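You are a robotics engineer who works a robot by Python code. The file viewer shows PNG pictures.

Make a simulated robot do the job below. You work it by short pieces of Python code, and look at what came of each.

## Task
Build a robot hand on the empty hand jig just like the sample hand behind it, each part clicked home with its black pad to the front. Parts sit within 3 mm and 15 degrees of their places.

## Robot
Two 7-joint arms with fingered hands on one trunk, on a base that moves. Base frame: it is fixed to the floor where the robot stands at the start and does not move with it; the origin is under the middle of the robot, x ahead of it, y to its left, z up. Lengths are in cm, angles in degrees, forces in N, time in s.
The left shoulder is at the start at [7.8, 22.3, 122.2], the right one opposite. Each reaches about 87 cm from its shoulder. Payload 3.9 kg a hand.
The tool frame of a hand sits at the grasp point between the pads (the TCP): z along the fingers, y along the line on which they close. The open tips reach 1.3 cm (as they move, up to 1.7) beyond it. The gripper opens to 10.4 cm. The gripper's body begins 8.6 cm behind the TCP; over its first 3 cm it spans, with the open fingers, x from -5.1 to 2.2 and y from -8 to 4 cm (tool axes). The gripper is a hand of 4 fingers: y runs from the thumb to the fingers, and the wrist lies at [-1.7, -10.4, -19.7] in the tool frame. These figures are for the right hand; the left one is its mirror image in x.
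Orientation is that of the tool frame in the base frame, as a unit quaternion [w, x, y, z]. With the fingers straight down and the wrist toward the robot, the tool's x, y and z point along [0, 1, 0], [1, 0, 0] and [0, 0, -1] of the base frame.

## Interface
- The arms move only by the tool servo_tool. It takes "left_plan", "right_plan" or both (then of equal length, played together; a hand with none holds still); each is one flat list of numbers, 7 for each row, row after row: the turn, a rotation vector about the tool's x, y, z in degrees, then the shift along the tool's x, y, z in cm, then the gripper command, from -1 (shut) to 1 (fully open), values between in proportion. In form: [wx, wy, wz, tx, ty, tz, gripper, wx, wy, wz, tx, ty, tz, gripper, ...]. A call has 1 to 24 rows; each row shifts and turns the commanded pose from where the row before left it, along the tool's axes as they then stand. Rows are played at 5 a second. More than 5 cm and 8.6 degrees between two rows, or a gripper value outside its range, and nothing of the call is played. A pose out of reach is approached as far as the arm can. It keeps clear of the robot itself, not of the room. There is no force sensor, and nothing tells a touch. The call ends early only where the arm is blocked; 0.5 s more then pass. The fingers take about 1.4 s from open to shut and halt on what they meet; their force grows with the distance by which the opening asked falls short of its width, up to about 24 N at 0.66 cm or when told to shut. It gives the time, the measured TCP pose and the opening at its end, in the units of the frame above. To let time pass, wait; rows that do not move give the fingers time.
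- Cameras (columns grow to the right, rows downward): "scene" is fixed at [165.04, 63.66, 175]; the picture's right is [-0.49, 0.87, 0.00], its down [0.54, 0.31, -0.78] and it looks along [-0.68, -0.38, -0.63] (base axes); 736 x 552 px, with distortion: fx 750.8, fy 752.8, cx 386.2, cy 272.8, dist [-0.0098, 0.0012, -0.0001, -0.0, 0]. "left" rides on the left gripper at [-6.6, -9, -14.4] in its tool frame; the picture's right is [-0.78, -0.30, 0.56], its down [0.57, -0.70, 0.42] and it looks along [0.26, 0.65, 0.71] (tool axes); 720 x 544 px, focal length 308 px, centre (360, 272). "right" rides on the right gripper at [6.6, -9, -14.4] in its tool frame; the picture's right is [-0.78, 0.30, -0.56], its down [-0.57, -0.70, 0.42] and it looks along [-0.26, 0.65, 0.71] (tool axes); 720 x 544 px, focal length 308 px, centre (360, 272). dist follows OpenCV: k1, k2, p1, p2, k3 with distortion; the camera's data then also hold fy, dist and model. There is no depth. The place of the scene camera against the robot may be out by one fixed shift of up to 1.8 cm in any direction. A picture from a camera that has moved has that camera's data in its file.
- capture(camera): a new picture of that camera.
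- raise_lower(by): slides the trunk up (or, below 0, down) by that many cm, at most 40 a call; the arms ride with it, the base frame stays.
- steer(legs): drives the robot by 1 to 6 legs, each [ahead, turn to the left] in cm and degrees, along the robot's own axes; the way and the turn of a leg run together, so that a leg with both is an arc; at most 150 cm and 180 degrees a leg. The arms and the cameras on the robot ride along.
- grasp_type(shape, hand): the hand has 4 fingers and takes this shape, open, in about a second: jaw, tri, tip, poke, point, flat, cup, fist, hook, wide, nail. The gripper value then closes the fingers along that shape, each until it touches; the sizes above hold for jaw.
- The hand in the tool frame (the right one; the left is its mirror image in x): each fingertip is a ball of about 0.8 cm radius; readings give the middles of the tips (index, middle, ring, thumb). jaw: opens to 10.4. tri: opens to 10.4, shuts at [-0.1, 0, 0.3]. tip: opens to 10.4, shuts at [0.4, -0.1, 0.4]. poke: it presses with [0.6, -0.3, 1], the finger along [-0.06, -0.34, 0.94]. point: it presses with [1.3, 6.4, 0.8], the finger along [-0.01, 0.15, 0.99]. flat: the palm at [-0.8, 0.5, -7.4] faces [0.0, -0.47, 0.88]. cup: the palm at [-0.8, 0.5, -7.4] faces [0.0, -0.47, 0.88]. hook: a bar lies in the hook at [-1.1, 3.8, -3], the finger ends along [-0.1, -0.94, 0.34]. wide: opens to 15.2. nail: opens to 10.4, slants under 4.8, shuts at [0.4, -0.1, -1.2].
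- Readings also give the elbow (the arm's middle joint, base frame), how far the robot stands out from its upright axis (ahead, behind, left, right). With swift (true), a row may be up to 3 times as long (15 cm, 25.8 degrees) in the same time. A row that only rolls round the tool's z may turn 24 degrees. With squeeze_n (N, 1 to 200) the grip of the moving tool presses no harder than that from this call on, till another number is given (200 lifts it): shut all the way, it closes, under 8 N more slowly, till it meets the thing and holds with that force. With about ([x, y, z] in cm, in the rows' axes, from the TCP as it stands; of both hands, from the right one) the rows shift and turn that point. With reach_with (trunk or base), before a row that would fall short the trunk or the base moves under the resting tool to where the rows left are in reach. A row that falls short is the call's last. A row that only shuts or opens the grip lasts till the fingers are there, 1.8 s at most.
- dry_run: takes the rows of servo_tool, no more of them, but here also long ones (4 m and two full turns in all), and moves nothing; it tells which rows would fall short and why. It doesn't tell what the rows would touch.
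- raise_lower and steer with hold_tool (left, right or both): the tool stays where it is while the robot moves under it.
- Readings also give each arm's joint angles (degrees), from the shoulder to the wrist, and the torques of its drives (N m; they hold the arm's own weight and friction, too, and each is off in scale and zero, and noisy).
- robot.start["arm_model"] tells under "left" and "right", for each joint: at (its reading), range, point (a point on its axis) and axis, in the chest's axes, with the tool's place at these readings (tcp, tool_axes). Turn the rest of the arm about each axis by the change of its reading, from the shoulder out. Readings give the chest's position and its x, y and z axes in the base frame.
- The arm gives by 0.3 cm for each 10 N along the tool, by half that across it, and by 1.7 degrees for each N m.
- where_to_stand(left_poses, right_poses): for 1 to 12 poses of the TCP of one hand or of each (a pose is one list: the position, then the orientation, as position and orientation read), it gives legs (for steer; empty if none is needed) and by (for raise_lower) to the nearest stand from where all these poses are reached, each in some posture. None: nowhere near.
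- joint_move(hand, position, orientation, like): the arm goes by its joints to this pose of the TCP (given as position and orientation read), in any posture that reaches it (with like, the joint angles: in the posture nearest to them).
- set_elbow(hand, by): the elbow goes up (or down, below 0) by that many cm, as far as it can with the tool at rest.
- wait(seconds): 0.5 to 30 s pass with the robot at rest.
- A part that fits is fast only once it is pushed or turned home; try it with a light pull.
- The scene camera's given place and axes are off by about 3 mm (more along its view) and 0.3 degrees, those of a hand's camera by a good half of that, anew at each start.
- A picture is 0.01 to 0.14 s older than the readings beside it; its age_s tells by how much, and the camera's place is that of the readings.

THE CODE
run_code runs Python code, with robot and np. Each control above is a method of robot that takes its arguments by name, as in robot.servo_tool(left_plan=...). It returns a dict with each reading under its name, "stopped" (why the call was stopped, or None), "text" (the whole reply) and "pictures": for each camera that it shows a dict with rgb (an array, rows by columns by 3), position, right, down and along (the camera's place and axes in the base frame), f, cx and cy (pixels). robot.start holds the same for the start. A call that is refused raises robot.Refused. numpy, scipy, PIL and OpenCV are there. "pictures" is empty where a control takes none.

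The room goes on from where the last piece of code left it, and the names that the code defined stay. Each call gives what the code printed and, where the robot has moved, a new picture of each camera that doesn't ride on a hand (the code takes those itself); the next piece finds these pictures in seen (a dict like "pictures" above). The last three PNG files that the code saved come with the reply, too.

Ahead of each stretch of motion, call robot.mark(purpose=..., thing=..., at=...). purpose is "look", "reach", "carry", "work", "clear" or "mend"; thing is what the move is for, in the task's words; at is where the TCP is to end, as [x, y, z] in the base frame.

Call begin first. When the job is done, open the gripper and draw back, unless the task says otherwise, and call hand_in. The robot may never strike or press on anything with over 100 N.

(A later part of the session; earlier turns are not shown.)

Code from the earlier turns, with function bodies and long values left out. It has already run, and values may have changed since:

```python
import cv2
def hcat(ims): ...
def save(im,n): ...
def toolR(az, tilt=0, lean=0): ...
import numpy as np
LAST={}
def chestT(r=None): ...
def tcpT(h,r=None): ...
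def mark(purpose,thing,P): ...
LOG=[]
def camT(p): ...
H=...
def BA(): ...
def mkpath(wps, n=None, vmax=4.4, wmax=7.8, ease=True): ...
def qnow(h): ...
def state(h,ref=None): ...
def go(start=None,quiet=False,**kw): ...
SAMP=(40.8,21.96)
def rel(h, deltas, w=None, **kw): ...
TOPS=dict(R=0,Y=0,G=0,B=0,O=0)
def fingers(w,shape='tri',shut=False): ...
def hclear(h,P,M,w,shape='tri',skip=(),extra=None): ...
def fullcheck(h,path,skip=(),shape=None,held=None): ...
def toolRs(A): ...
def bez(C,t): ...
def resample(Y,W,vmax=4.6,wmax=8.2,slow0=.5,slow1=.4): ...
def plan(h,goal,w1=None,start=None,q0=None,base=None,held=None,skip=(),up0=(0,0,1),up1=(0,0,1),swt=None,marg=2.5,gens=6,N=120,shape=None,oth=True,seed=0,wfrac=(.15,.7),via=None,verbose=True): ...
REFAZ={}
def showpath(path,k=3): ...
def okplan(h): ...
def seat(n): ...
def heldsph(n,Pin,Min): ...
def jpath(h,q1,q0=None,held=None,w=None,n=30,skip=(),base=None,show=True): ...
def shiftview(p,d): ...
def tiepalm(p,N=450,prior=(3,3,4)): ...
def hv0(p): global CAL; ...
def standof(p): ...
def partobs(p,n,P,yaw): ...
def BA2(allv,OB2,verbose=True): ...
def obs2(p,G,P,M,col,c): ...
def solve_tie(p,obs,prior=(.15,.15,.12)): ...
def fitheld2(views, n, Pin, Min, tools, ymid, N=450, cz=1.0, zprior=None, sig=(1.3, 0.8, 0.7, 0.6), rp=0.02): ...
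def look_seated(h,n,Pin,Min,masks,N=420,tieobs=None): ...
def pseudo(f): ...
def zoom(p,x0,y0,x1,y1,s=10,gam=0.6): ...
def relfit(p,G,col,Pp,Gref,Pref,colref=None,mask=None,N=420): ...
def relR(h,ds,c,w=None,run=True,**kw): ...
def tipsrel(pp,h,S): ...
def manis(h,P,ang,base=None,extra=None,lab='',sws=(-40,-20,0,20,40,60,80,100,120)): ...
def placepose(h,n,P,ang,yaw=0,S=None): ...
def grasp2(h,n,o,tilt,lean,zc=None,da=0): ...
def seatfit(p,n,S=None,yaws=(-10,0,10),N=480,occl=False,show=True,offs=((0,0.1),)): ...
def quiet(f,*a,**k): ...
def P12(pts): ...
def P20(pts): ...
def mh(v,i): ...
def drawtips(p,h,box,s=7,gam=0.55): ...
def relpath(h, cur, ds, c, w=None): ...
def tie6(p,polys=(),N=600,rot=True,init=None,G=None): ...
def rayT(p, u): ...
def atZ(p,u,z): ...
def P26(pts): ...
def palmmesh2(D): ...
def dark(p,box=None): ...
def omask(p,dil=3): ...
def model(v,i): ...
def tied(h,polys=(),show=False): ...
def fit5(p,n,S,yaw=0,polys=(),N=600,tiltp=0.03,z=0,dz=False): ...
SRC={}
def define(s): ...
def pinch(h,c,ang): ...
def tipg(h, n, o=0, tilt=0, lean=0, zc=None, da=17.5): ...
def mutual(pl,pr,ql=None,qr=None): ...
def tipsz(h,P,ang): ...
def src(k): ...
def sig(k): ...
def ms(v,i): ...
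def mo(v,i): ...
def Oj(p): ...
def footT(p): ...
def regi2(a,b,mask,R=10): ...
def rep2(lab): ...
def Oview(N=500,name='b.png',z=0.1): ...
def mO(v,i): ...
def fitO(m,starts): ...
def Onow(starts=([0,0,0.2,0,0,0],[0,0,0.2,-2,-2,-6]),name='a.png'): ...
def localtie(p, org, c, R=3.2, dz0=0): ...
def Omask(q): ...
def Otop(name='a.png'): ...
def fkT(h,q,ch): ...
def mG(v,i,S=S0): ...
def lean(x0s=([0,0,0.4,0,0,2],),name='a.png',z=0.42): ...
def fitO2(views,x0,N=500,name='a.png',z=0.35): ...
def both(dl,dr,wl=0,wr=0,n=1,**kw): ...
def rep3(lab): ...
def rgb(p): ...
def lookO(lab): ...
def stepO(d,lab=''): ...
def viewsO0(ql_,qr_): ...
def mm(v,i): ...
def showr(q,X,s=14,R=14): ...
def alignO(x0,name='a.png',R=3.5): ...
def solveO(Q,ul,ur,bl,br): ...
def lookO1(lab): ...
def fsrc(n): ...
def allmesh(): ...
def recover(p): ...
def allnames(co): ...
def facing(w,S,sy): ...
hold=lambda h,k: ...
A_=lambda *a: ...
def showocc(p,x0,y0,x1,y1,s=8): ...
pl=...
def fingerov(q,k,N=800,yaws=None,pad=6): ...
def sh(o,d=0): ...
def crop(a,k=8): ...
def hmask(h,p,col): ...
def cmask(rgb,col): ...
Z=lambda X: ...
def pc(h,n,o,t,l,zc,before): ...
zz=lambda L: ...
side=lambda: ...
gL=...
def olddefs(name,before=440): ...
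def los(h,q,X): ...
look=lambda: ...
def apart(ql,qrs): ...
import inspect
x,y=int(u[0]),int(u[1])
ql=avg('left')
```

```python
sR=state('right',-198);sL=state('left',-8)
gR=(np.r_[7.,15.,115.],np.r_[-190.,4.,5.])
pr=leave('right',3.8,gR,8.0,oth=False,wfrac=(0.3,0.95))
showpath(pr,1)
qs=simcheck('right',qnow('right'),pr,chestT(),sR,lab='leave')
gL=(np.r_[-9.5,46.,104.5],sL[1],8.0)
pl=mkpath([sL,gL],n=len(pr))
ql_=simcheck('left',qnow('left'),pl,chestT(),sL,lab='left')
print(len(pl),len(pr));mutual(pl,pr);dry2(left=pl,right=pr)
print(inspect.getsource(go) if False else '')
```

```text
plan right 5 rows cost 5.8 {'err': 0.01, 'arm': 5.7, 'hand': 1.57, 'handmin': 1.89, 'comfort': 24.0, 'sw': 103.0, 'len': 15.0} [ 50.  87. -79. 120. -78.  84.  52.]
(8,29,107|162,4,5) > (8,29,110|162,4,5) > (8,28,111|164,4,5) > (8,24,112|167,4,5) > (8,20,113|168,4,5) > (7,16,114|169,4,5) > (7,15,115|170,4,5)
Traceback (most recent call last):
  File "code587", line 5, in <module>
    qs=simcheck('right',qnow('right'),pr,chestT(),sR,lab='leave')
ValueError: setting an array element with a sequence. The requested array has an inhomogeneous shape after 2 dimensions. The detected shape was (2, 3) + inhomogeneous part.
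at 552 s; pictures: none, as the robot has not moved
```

```python
st=lambda s:(s[0],toolR(*s[1]),s[2])
qs=simcheck('right',qnow('right'),pr,chestT(),st(sR),lab='leave')
gL=(np.r_[-9.5,46.,104.5],sL[1],8.0)
pl=mkpath([sL,gL],n=len(pr))
ql_=simcheck('left',qnow('left'),pl,chestT(),st(sL),lab='left')
print(len(pl),len(pr),[round(float(p[2]),1) for p in pr],[p[0].round(1).tolist() for p in pr]);mutual(pl,pr);dry2(left=pl,right=pr)
print(LOG[-3:] if isinstance(LOG,list) else type(LOG))
```

```text
ion': [-0.044, -0.033, 0.998, -0.036], 'right_gripper_width': 2.7, 'right_shape': 'tip', 'right_fingertips': [[0.88, 2.12, 0.48], [-1.08, -0.33, -5.12], [-2.99, -0.63, -5.84], [0.01, -2.26, 0.31]], 'right_joint angles': [50.0, 53.9, -83.6, 103.3, -84.9, 76.3, 73.5], 'right_joint torques': [12.59, 5.62, 5.56, 1.53, 0.93, 0.34, -0.14], 'right_elbow': [26.39, 16.75, 139.2], "right joints allow a turn about the tool's z of": [90.0, -220.0], 'trunk travel left (down, up)': [-94.1, -0.1], 'robot x, y, heading': [54.4, 58.08, -68.7], 'stands out': [48.3, 24.1, 29.4, 48.2], 'chest position': [54.29, 58.03, 148.88], 'chest axes': [[0.3649, -0.9311, 0.0], [0.9311, 0.3649, 0.0001], [0.0, -0.0001, 1.0]]}}, {'position': array([ 55.04,  52.01, 117.54]), 'right': array([-0.83,  0.15, -0.53]), 'down': array([ 0.39,  0.84, -0.37]), 'along': array([ 0.39, -0.52, -0.76]), 'f': 308.2, 'cx': 360.0, 'cy': 272.0, 'age_s': 0.028, 'rgb': array([[[229, 212, 164],
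        [229, 213, 164],
        [230, 213, 164],
        ...,
        [111, 114, 101],
        [111, 114, 101],
        [112, 115, 101]],

       [[230, 213, 165],
        [229, 212, 164],
        [230, 213, 164],
        ...,
        [114, 116, 103],
        [113, 115, 101],
        [115, 117, 103]],

       [[230, 213, 165],
        [229, 212, 165],
        [229, 212, 164],
        ...,
        [115, 116, 103],
        [116, 118, 104],
        [115, 117, 103]],

       ...,

       [[ 14,  10,   6],
        [ 15,  12,   8],
        [ 14,  11,   7],
        ...,
        [ 32,  43,  42],
        [ 32,  44,  43],
        [ 32,  44,  43]],

       [[ 14,  11,   6],
        [ 14,  11,   7],
        [ 16,  12,   8],
        ...,
        [ 29,  42,  41],
        [ 29,  42,  41],
        [ 29,  42,  40]],

       [[ 13,  10,   6],
        [ 15,  11,   8],
        [ 15,  11,   8],
        ...,
        [ 28,  43,  42],
        [ 29,  44,  43],
        [ 34,  48,  46]]], shape=(544, 720, 3), dtype=uint8), 'cam': 'left', 'read': {'stopped': None, 'text': "t: 551.9\nleft_position: [63.22, 45.77, 102.54]\nleft_orientation: [-0.034, 0.993, 0.116, -0.005]\nleft_gripper_width: 3.44\nleft_shape: tip\nleft_fingertips: [[-0.87, 2.42, 0.43], [1.12, -0.3, -4.62], [3.05, -0.66, -5.43], [0.02, -2.52, 0.32]]\nleft_joint angles: [74.5, 3.5, -125.6, 128.6, -155.6, 97.0, -30.0]\nleft_joint torques: [6.91, 0.52, 5.11, 5.42, 0.36, 0.36, 0.1]\nleft_elbow: [81.55, 31.31, 139.34]\nright_position: [53.88, 26.73, 105.92]\nright_orientation: [-0.044, -0.033, 0.998, -0.036]\nright_gripper_width: 2.7\nright_shape: tip\nright_fingertips: [[0.88, 2.12, 0.48], [-1.08, -0.33, -5.12], [-2.99, -0.63, -5.84], [0.01, -2.26, 0.31]]\nright_joint angles: [50.0, 53.9, -83.6, 103.3, -84.9, 76.3, 73.5]\nright_joint torques: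 [12.59, 5.62, 5.56, 1.53, 0.93, 0.34, -0.14]\nright_elbow: [26.39, 16.75, 139.2]\nright joints allow a turn about the tool's z of: [90.0, -220.0]\ntrunk travel left (down, up): [-94.1, -0.1]\nrobot x, y, heading: [54.4, 58.08, -68.7]\nstands out: [48.3, 24.1, 29.4, 48.2]\nchest position: [54.29, 58.03, 148.88]\nchest axes: [[0.3649, -0.9311, 0.0], [0.9311, 0.3649, 0.0001], [0.0, -0.0001, 1.0]]", 't': 551.9, 'left_position': [63.22, 45.77, 102.54], 'left_orientation': [-0.034, 0.993, 0.116, -0.005], 'left_gripper_width': 3.44, 'left_shape': 'tip', 'left_fingertips': [[-0.87, 2.42, 0.43], [1.12, -0.3, -4.62], [3.05, -0.66, -5.43], [0.02, -2.52, 0.32]], 'left_joint angles': [74.5, 3.5, -125.6, 128.6, -155.6, 97.0, -30.0], 'left_joint torques': [6.91, 0.52, 5.11, 5.42, 0.36, 0.36, 0.1], 'left_elbow': [81.55, 31.31, 139.34], 'right_position': [53.88, 26.73, 105.92], 'right_orientation': [-0.044, -0.033, 0.998, -0.036], 'right_gripper_width': 2.7, 'right_shape': 'tip', 'right_fingertips': [[0.88, 2.12, 0.48], [-1.08, -0.33, -5.12], [-2.99, -0.63, -5.84], [0.01, -2.26, 0.31]], 'right_joint angles': [50.0, 53.9, -83.6, 103.3, -84.9, 76.3, 73.5], 'right_joint torques': [12.59, 5.62, 5.56, 1.53, 0.93, 0.34, -0.14], 'right_elbow': [26.39, 16.75, 139.2], "right joints allow a turn about the tool's z of": [90.0, -220.0], 'trunk travel left (down, up)': [-94.1, -0.1], 'robot x, y, heading': [54.4, 58.08, -68.7], 'stands out': [48.3, 24.1, 29.4, 48.2], 'chest position': [54.29, 58.03, 148.88], 'chest axes': [[0.3649, -0.9311, 0.0], [0.9311, 0.3649, 0.0001], [0.0, -0.0001, 1.0]]}}, {'position': array([ 55.04,  52.01, 117.54]), 'right': array([-0.83,  0.15, -0.53]), 'down': array([ 0.39,  0.84, -0.37]), 'along': array([ 0.39, -0.52, -0.76]), 'f': 308.2, 'cx': 360.0, 'cy': 272.0, 'age_s':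 0.028, 'rgb': array([[[239, 220, 172],
        [237, 219, 171],
        [238, 221, 172],
        ...,
        [116, 117, 104],
        [116, 118, 104],
        [117, 119, 105]],

       [[238, 219, 171],
        [239, 220, 171],
        [238, 220, 171],
        ...,
        [117, 118, 105],
        [119, 120, 107],
        [117, 119, 106]],

       [[237, 218, 170],
        [238, 220, 171],
        [238, 219, 171],
        ...,
        [120, 121, 108],
        [119, 120, 107],
        [119, 120, 108]],

       ...,

       [[ 16,  13,   8],
        [ 14,  11,   6],
        [ 14,  11,   7],
        ...,
        [ 35,  47,  46],
        [ 35,  46,  46],
        [ 35,  45,  45]],

       [[ 15,  13,   8],
        [ 15,  12,   8],
        [ 14,  11,   7],
        ...,
        [ 30,  42,  42],
        [ 31,  42,  42],
        [ 31,  43,  42]],

       [[ 15,  13,   7],
        [ 15,  11,   7],
        [ 15,  11,   8],
        ...,
        [ 31,  45,  44],
        [ 32,  45,  44],
        [ 34,  48,  46]]], shape=(544, 720, 3), dtype=uint8), 'cam': 'left', 'read': {'stopped': None, 'text': "t: 551.9\nleft_position: [63.22, 45.77, 102.54]\nleft_orientation: [-0.034, 0.993, 0.116, -0.005]\nleft_gripper_width: 3.44\nleft_shape: tip\nleft_fingertips: [[-0.87, 2.42, 0.43], [1.12, -0.3, -4.62], [3.05, -0.66, -5.43], [0.02, -2.52, 0.32]]\nleft_joint angles: [74.5, 3.5, -125.6, 128.6, -155.6, 97.0, -30.0]\nleft_joint torques: [6.91, 0.52, 5.11, 5.42, 0.36, 0.36, 0.1]\nleft_elbow: [81.55, 31.31, 139.34]\nright_position: [53.88, 26.73, 105.92]\nright_orientation: [-0.044, -0.033, 0.998, -0.036]\nright_gripper_width: 2.7\nright_shape: tip\nright_fingertips: [[0.88, 2.12, 0.48], [-1.08, -0.33, -5.12], [-2.99, -0.63, -5.84], [0.01, -2.26, 0.31]]\nright_joint angles: [50.0, 53.9, -83.6, 103.3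, -84.9, 76.3, 73.5]\nright_joint torques: [12.59, 5.62, 5.56, 1.53, 0.93, 0.34, -0.14]\nright_elbow: [26.39, 16.75, 139.2]\nright joints allow a turn about the tool's z of: [90.0, -220.0]\ntrunk travel left (down, up): [-94.1, -0.1]\nrobot x, y, heading: [54.4, 58.08, -68.7]\nstands out: [48.3, 24.1, 29.4, 48.2]\nchest position: [54.29, 58.03, 148.88]\nchest axes: [[0.3649, -0.9311, 0.0], [0.9311, 0.3649, 0.0001], [0.0, -0.0001, 1.0]]", 't': 551.9, 'left_position': [63.22, 45.77, 102.54], 'left_orientation': [-0.034, 0.993, 0.116, -0.005], 'left_gripper_width': 3.44, 'left_shape': 'tip', 'left_fingertips': [[-0.87, 2.42, 0.43], [1.12, -0.3, -4.62], [3.05, -0.66, -5.43], [0.02, -2.52, 0.32]], 'left_joint angles': [74.5, 3.5, -125.6, 128.6, -155.6, 97.0, -30.0], 'left_joint torques': [6.91, 0.52, 5.11, 5.42, 0.36, 0.36, 0.1], 'left_elbow': [81.55, 31.31, 139.34], 'right_position': [53.88, 26.73, 105.92], 'right_orientation': [-0.044, -0.033, 0.998, -0.036], 'right_gripper_width': 2.7, 'right_shape': 'tip', 'right_fingertips': [[0.88, 2.12, 0.48], [-1.08, -0.33, -5.12], [-2.99, -0.63, -5.84], [0.01, -2.26, 0.31]], 'right_joint angles': [50.0, 53.9, -83.6, 103.3, -84.9, 76.3, 73.5], 'right_joint torques': [12.59, 5.62, 5.56, 1.53, 0.93, 0.34, -0.14], 'right_elbow': [26.39, 16.75, 139.2], "right joints allow a turn about the tool's z of": [90.0, -220.0], 'trunk travel left (down, up)': [-94.1, -0.1], 'robot x, y, heading': [54.4, 58.08, -68.7], 'stands out': [48.3, 24.1, 29.4, 48.2], 'chest position': [54.29, 58.03, 148.88], 'chest axes': [[0.3649, -0.9311, 0.0], [0.9311, 0.3649, 0.0001], [0.0, -0.0001, 1.0]]}}]
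at 552 s; pictures: scene
```

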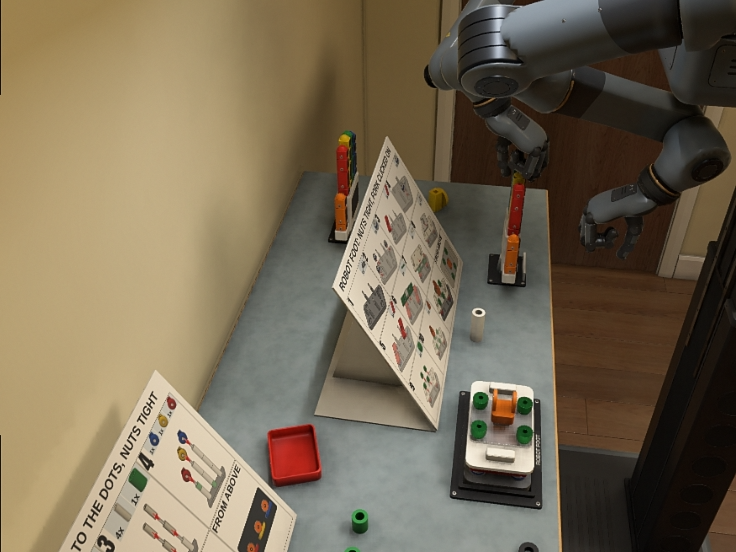

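```python
qs=simcheck('right',qnow('right'),pr,chestT(),st(sR),lab='leave')
ql_=simcheck('left',qnow('left'),pl,chestT(),st(sL),lab='left')
print(len(pl),len(pr),[round(float(p[2]),1) for p in pr],[p[0].round(1).tolist() for p in pr]);mutual(pl,pr);dry2(left=pl,right=pr)
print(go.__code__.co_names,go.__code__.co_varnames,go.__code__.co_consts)
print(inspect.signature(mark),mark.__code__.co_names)
```

```text
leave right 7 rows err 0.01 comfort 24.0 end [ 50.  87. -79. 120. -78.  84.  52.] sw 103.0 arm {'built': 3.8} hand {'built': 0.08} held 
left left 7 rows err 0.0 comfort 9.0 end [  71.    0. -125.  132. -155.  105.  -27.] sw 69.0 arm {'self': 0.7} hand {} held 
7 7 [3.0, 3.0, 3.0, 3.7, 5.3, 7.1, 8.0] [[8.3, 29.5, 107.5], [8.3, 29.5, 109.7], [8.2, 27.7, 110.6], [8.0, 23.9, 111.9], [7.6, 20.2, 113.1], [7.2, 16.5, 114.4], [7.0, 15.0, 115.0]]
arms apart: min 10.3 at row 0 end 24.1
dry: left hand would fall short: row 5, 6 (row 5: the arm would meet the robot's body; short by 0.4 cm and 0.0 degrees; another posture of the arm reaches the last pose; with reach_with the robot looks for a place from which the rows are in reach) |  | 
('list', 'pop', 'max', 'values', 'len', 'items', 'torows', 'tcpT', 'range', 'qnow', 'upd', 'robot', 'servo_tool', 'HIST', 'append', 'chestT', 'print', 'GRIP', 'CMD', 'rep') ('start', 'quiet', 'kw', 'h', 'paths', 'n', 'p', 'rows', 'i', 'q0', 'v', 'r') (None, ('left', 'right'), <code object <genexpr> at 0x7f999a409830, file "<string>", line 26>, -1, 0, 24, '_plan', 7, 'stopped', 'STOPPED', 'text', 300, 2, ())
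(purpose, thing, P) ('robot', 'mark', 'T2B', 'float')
at 552 s; pictures: scene
```

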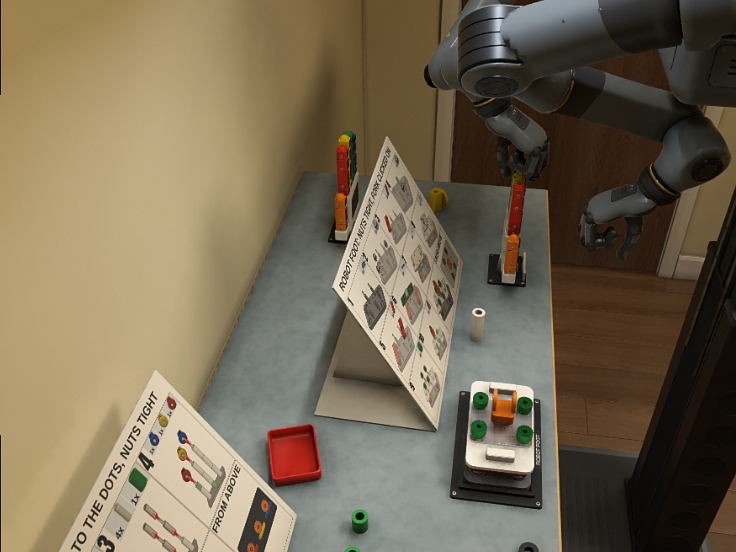

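```python
mark('clear','the finished robot hand',gR[0])
go(right=pr)
ql=avg('left');q=avg('right')
save(upright(ql,np.r_[8.33,33,98.],half=(9,11),k=50),'a.png')
save(zoom(q,0,0,720,544,2),'b.png')
save(zoom(ql,0,0,720,544,2),'c.png')
```

```text
right P[  7.17  15.16 115.31] ang[169.7   3.7   5. ] w7.9 sw102 q[ 50.  87. -78. 120. -78.  85.  53.] zc148.9 {} err[0.17 0.16 0.31] [ 0.1  0.3 -0.3]
at 554 s; pictures: scene, a.png, b.png, c.png
```

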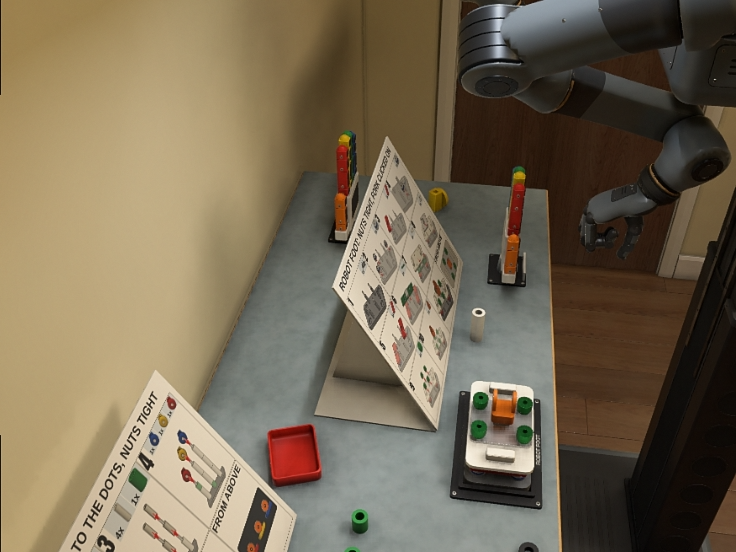

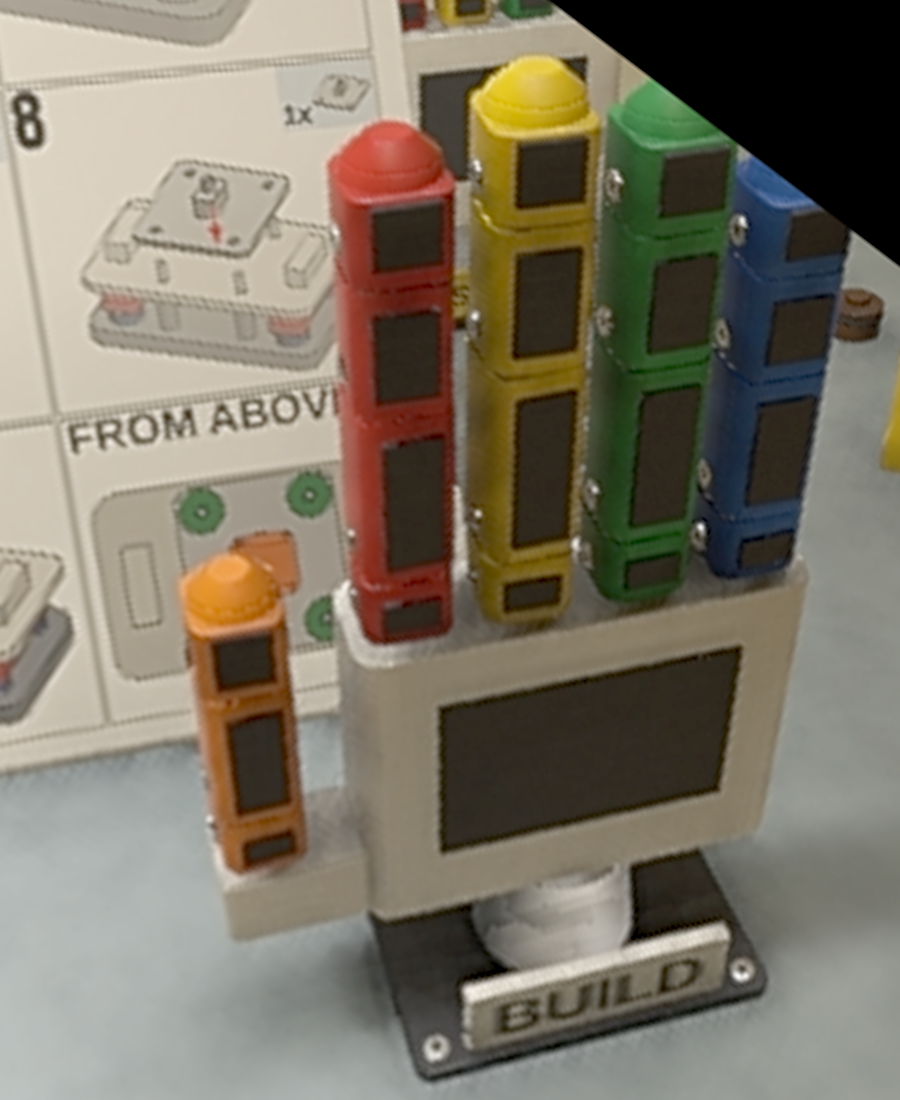

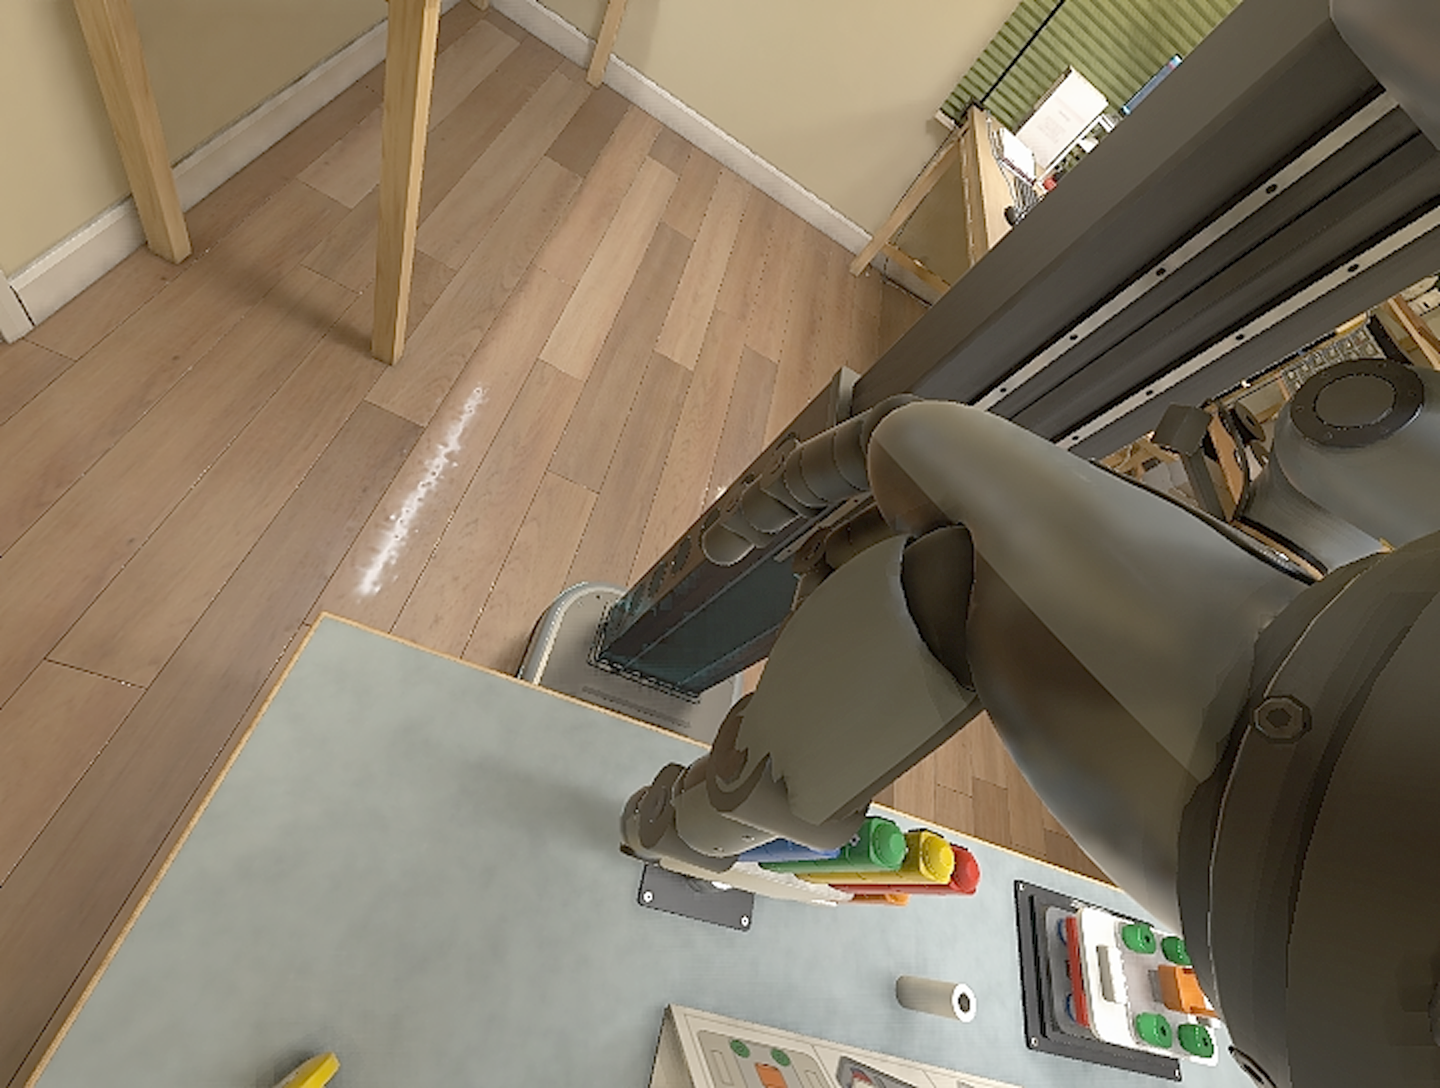

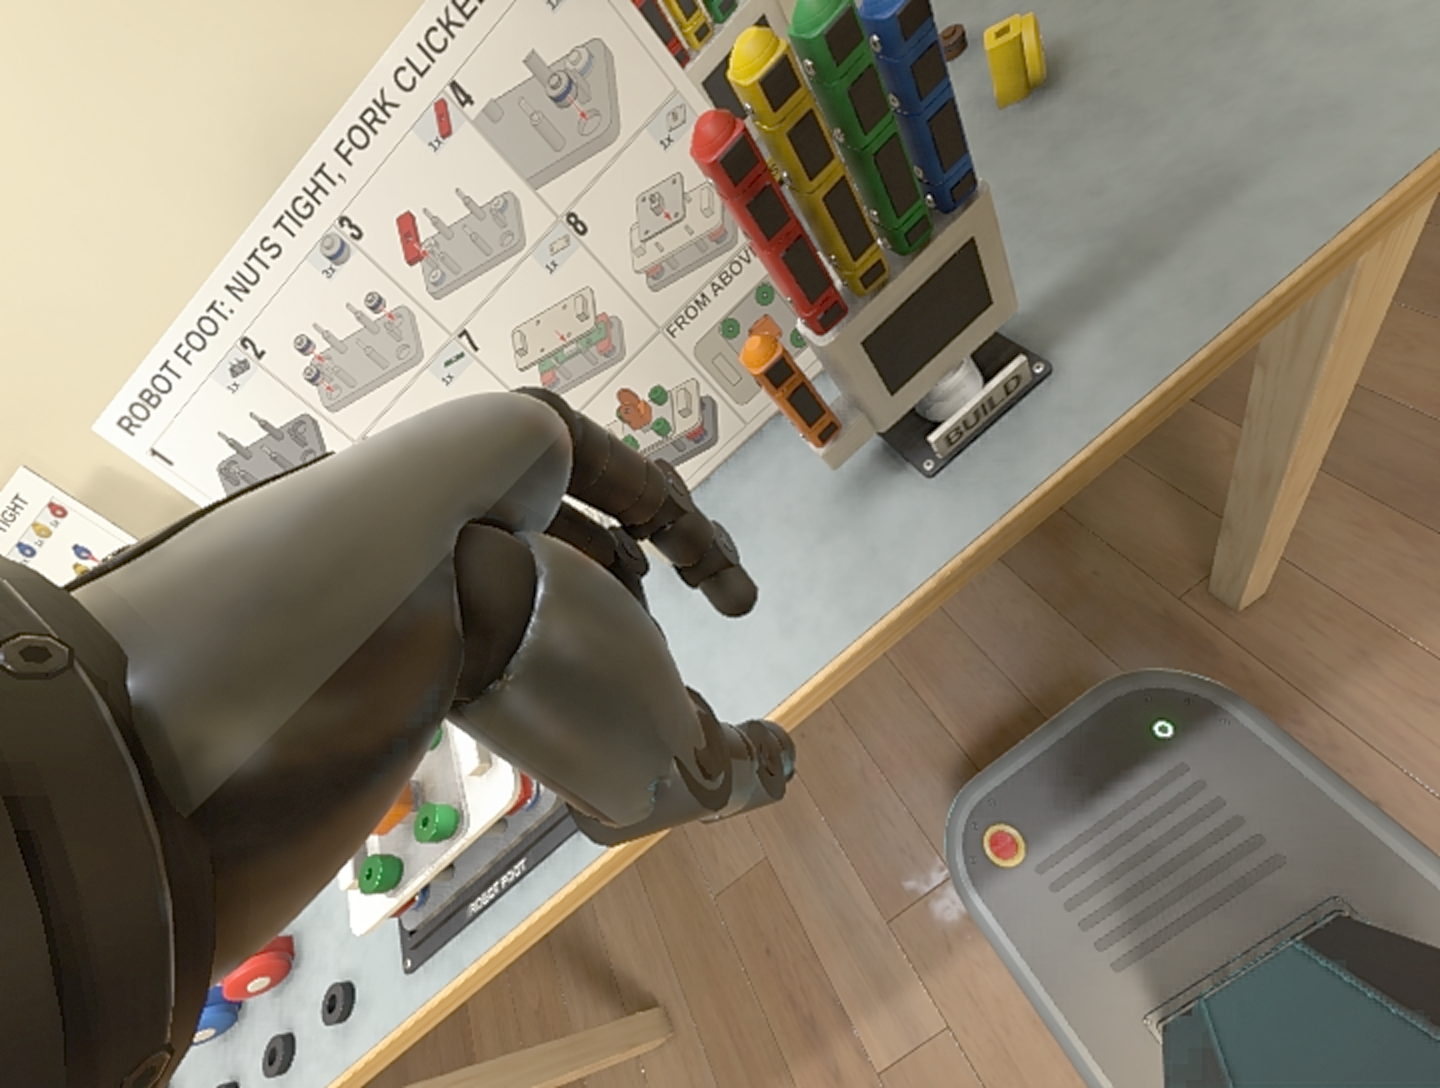

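```python
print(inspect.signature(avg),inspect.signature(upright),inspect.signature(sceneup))
ims=[robot.capture(camera='left')['pictures']['left']['rgb'].astype(np.float32) for _ in range(12)]
qa=dict(ql);qa['rgb']=np.clip(np.mean(ims,0),0,255).astype(np.uint8)
save(upright(qa,np.r_[8.33,31.,96.],half=(6,2.6),k=120),'a.png')
save(upright(qa,np.r_[8.33,31.,102.5],half=(6,4.6),k=110),'b.png')
s0=robot.start['pictures']['scene']['rgb'];s1=robot.capture(camera='scene')['pictures']['scene']['rgb']
save(np.hstack([s0,s1]),'c.png')
```

```text
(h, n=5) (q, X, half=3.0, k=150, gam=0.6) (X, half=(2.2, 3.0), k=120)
at 554 s; pictures: a.png, b.png, c.png
```

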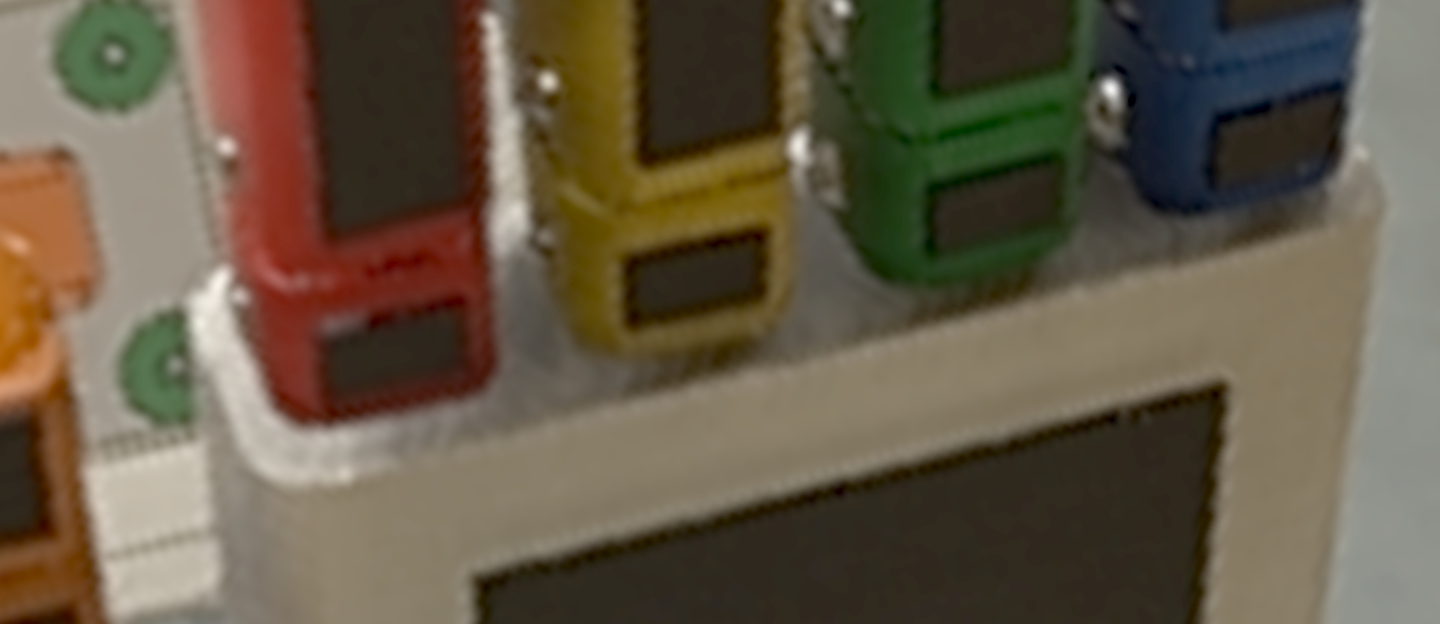

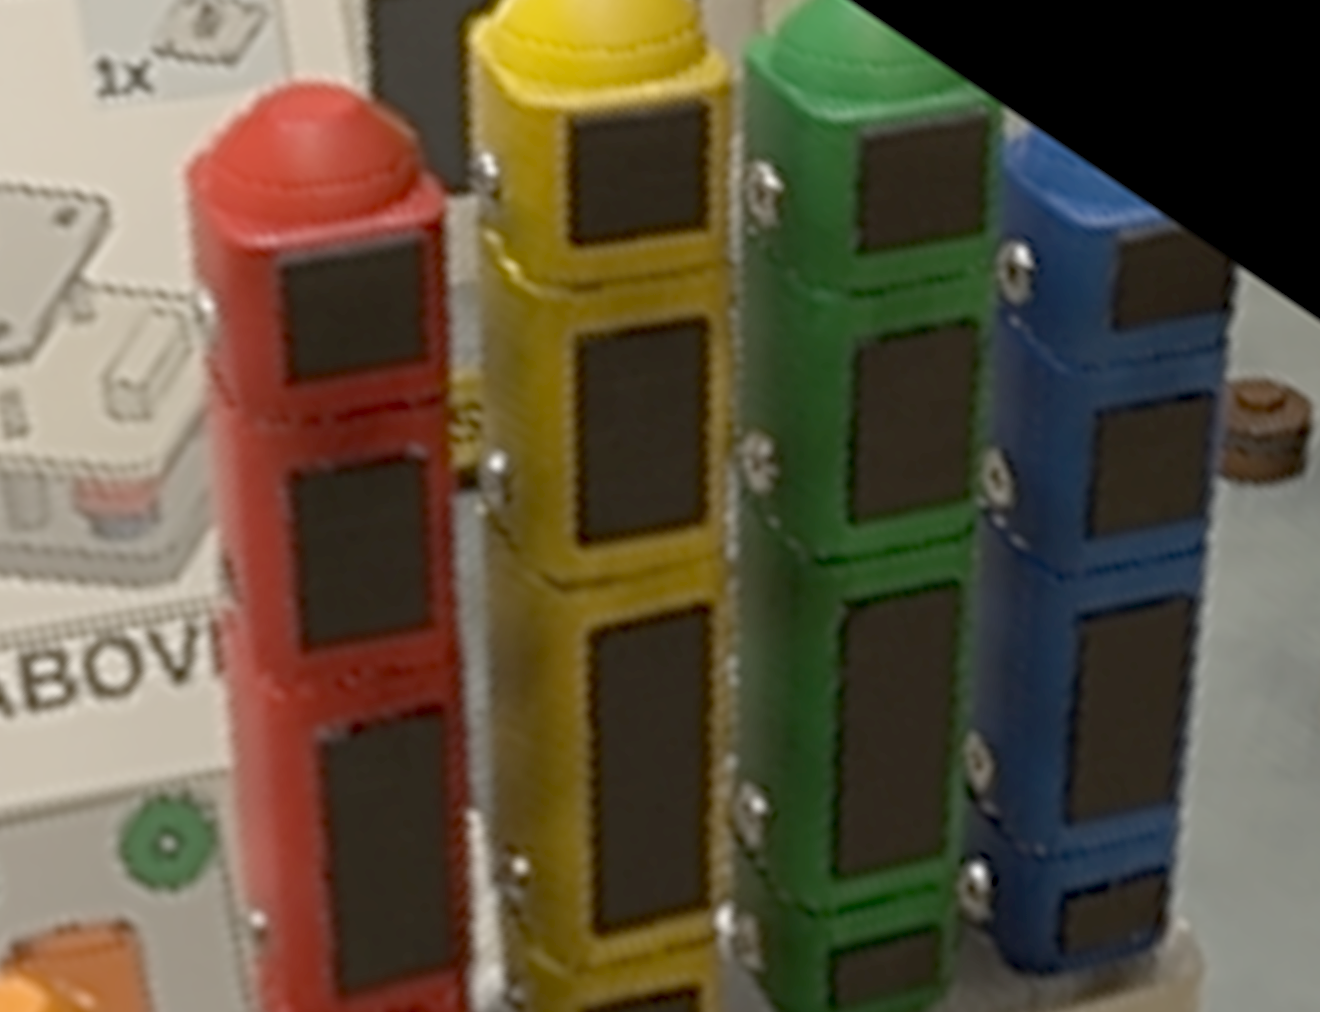

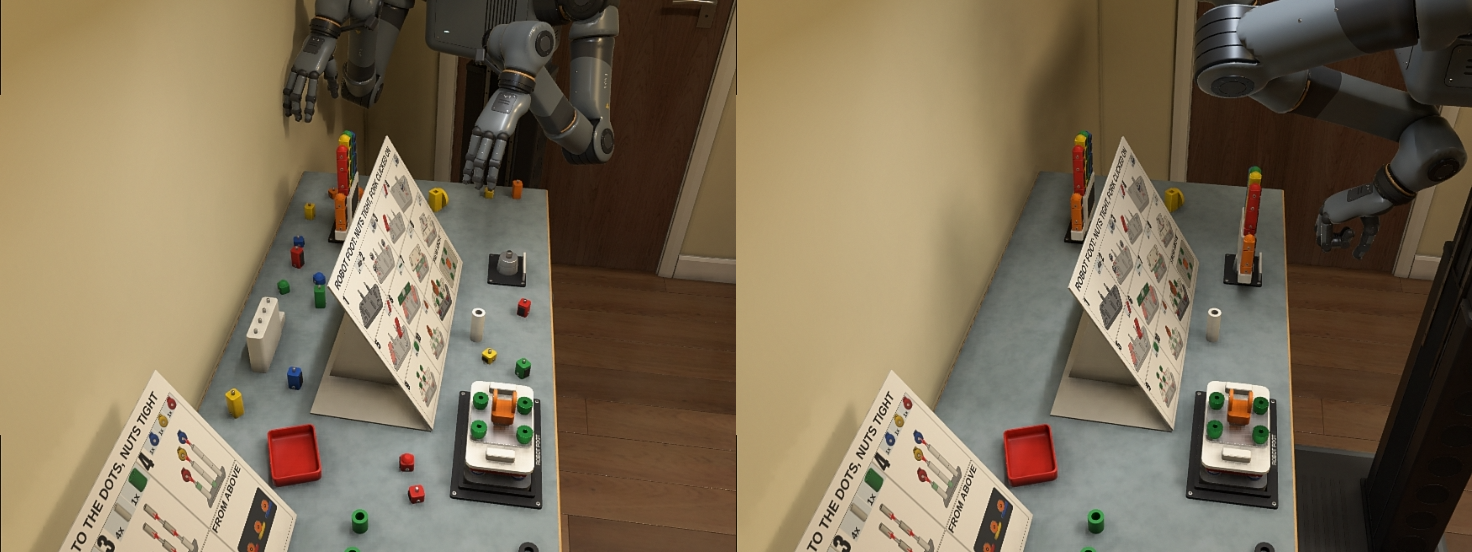

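```python
print(len(LOG))
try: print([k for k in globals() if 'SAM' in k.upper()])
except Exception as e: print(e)
print(fsrc('upright') if 'upright' in SRC else '')
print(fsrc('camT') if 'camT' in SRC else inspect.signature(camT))
print({k:(np.round(v[0],2).tolist(),v[1]) for k,v in BUILT.items()}); print(H)
```

```text
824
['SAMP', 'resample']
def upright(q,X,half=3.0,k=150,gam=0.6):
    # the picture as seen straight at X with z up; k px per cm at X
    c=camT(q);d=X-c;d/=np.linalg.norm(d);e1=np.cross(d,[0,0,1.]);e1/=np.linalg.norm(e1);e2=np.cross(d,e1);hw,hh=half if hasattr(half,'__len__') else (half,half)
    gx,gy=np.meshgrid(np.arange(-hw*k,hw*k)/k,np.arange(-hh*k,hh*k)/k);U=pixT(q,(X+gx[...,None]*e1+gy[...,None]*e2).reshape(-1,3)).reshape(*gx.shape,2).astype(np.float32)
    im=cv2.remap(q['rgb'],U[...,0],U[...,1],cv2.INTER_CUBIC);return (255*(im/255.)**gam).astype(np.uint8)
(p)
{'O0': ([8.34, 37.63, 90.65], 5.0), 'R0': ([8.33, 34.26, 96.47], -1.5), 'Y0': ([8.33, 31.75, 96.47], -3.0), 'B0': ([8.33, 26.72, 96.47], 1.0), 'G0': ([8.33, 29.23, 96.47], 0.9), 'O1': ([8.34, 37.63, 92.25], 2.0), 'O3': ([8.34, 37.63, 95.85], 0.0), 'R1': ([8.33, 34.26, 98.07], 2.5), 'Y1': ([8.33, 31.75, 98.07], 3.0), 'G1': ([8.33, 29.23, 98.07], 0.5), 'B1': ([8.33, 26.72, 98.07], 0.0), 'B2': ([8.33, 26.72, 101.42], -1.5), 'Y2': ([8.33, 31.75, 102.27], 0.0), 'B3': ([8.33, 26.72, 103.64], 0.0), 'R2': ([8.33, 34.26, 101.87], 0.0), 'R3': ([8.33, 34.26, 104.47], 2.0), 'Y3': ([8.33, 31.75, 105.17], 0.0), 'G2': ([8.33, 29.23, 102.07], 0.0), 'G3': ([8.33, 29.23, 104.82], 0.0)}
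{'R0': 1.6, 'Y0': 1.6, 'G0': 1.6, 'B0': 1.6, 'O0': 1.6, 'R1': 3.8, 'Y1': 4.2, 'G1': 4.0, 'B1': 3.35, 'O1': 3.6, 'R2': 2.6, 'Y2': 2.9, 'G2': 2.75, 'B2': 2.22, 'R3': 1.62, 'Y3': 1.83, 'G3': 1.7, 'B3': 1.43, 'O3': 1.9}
at 554 s; pictures: none, as the robot has not moved
```

```python
print(type(SAMP), SAMP if not isinstance(SAMP,dict) else list(SAMP)[:10])
sc=LOG[0] if LOG else None
# sample's place from the scene picture: table point under pixel (340,238)
import itertools
best=[]
Xs=None
try:
    a=np.array(SAMP,float);print(a.shape,a.reshape(-1,a.shape[-1]).mean(0))
except Exception as e: print(e)
```

```text
<class 'tuple'> (40.8, 21.96)
(2,) [40.8  21.96]
at 554 s; pictures: none, as the robot has not moved
```

```python
Xs=np.r_[40.8,21.96,99.]
cand=[]
for i,p in enumerate(LOG):
    try:
        if p.get('cam') not in ('left','right'): continue
        c=camT(p);d=Xs-c;
        if d[0]<8: continue
        U=pixT(p,np.array([Xs+[0,0,9],Xs+[0,0,-9],Xs+[0,8,-4],Xs+[0,-6,3]]))
        if (U[:,0]>0).all() and (U[:,0]<720).all() and (U[:,1]>0).all() and (U[:,1]<544).all() and np.linalg.norm(U[0]-U[1])>60:
            cand.append((np.linalg.norm(U[0]-U[1]),i,c.round(0).tolist()))
    except Exception as e: pass
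cand.sort(reverse=True);seenc=[];sel=[]
for s_,i,c in cand:
    if all(np.linalg.norm(np.array(c)-k_)>4 for k_ in seenc): seenc.append(np.array(c));sel.append((round(s_),i,c))
print(sel[:12])
ts=[upright(LOG[i],Xs,half=(9,12),k=22) for _,i,_ in sel[:8]]
if ts:
    while len(ts)%4: ts.append(np.zeros_like(ts[0]))
    save(np.vstack([np.hstack(ts[j:j+4]) for j in range(0,len(ts),4)]),'a.png')
```

```text
[(185, 361, [13.0, 15.0, 114.0]), (165, 25, [2.0, 47.0, 111.0]), (137, 320, [1.0, 38.0, 115.0]), (127, 227, [0.0, 45.0, 114.0]), (124, 543, [1.0, 43.0, 118.0]), (114, 264, [27.0, 47.0, 134.0]), (112, 511, [2.0, 43.0, 122.0]), (103, 45, [2.0, 67.0, 115.0]), (103, 362, [16.0, 32.0, 134.0]), (90, 749, [23.0, 38.0, 133.0]), (87, 209, [20.0, 47.0, 132.0])]
at 554 s; pictures: a.png
```

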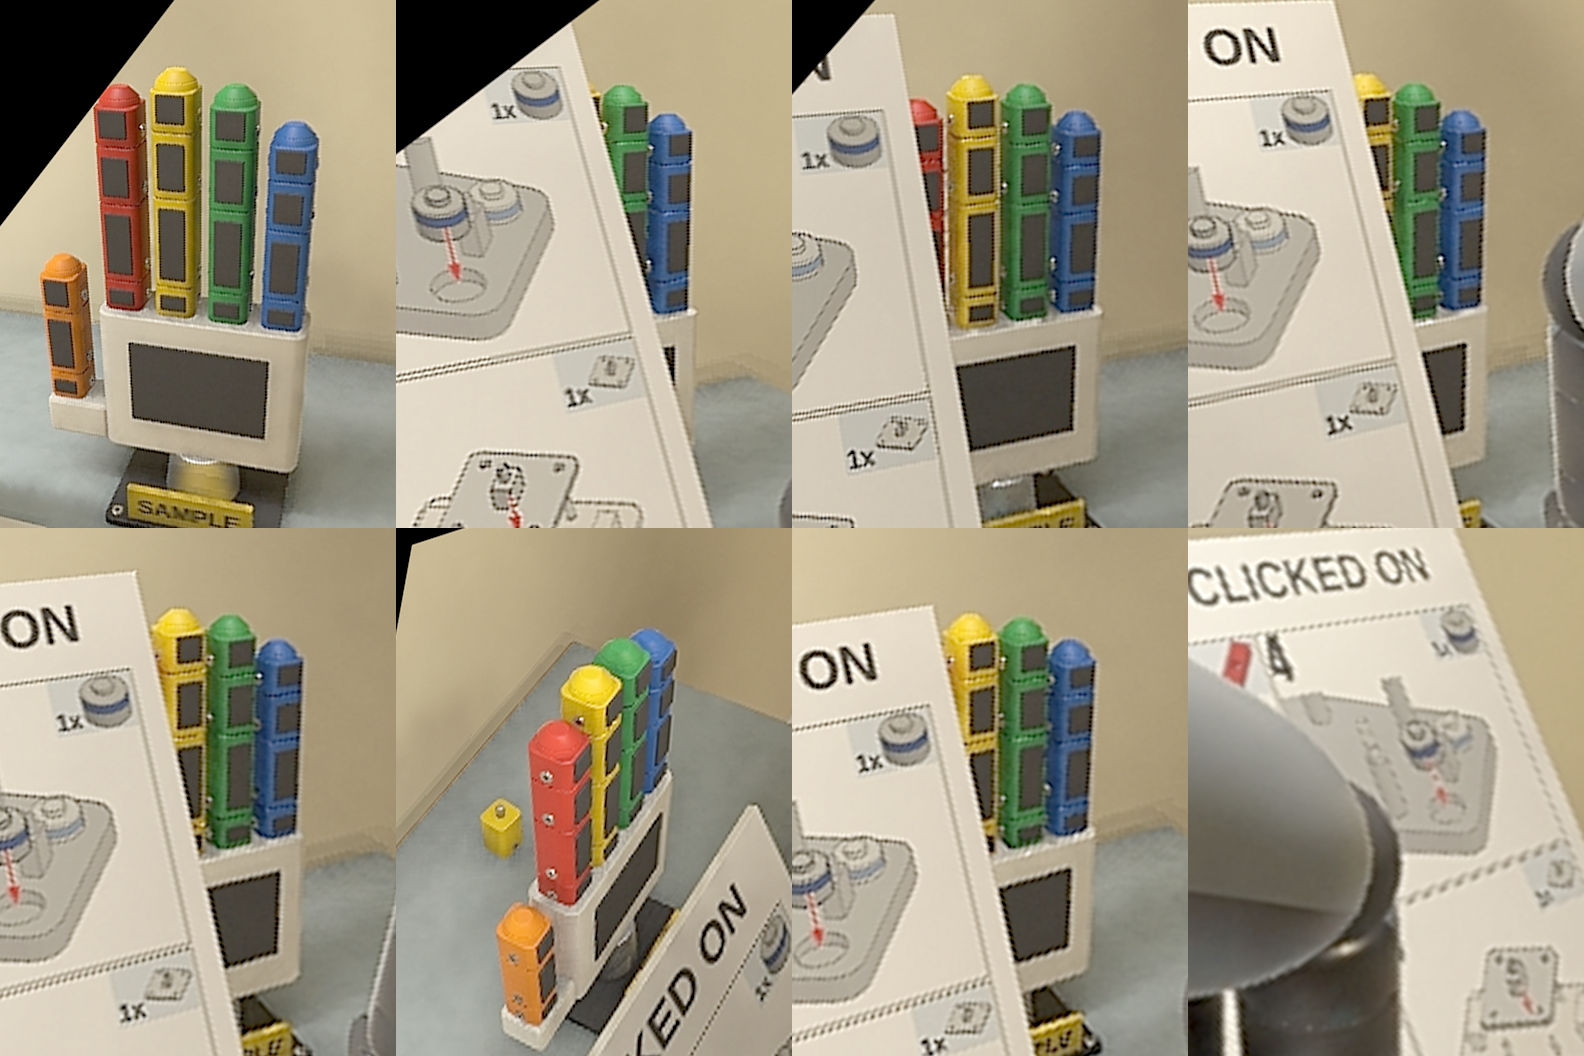

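```python
t1=upright(qa,np.r_[8.33,37.63,94.3],half=(2.6,4.6),k=110)
t2=sceneup(np.r_[8.33,37.63,94.3],half=(2.6,4.6),k=110)
t3=upright(LOG[361],np.r_[40.8,21.96+7.1,94.3],half=(2.6,4.6),k=110)
save(hcat([t1,t2,t3]),'a.png')
print(LAST['left_gripper_width'],LAST['right_gripper_width'],tcpT('left')[0],tcpT('right')[0])
```

```text
3.44 7.9 [ -6.01  45.06 102.54] [  7.17  15.16 115.31]
at 554 s; pictures: a.png
```

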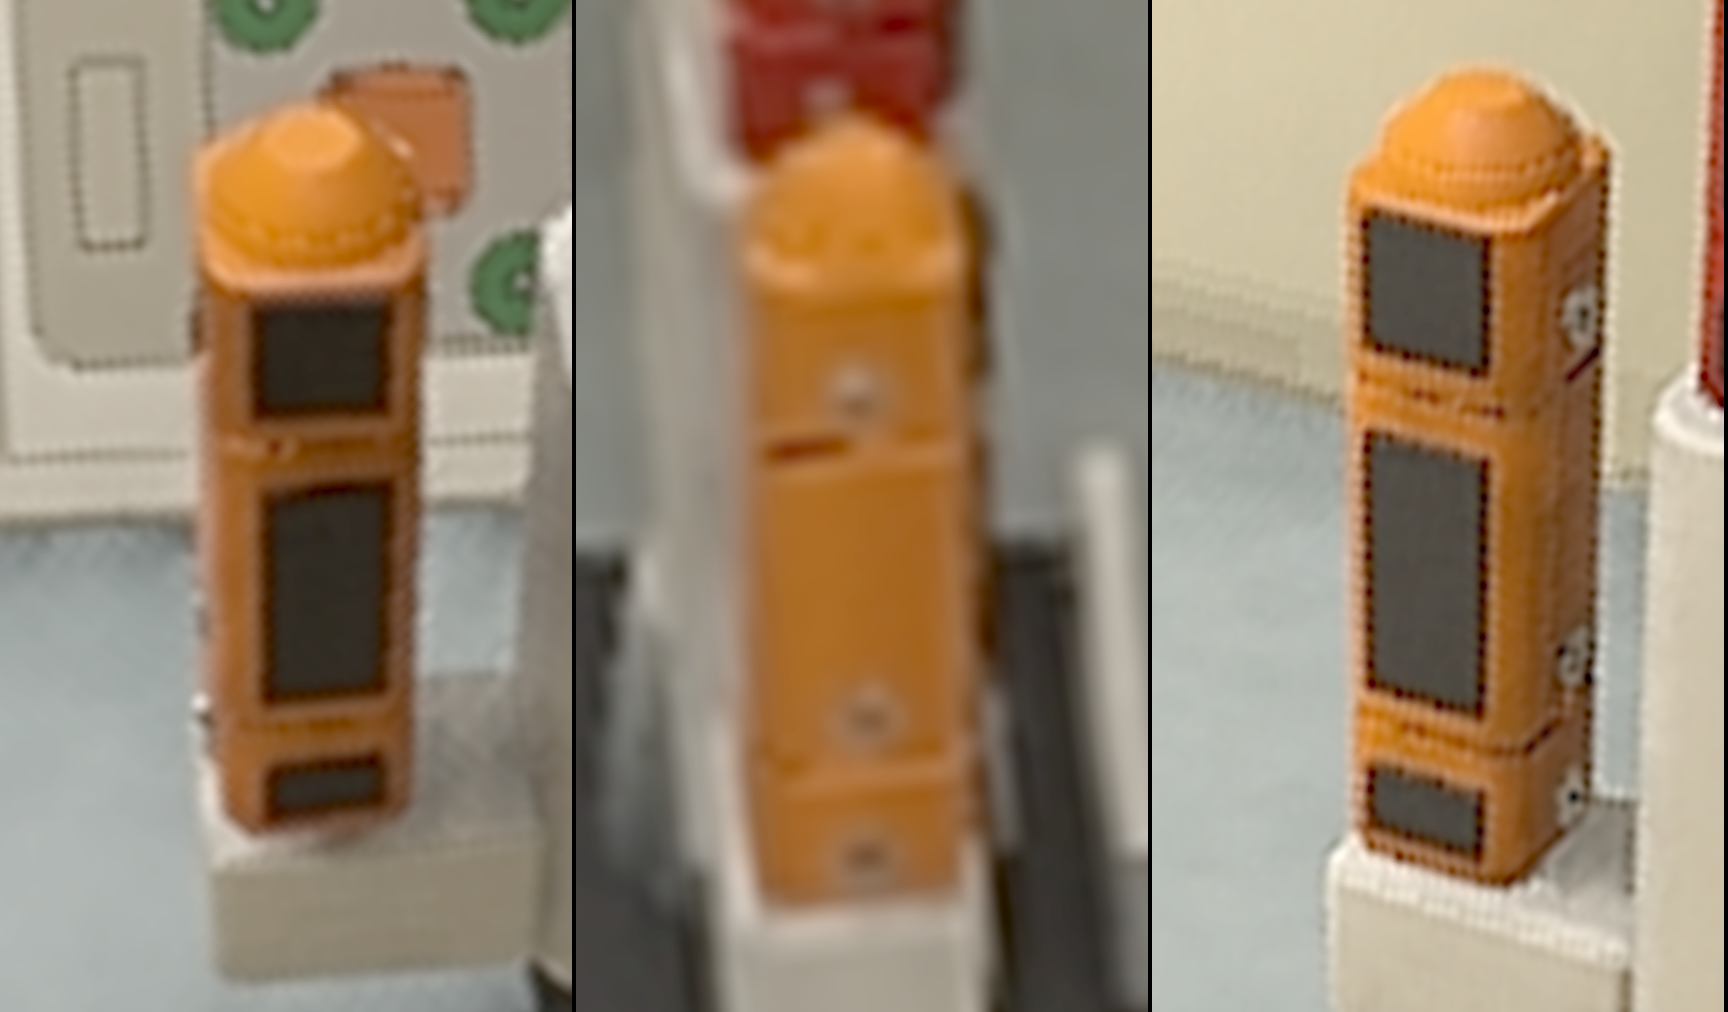

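Request:
hand_in()

```text
Handed in.
```

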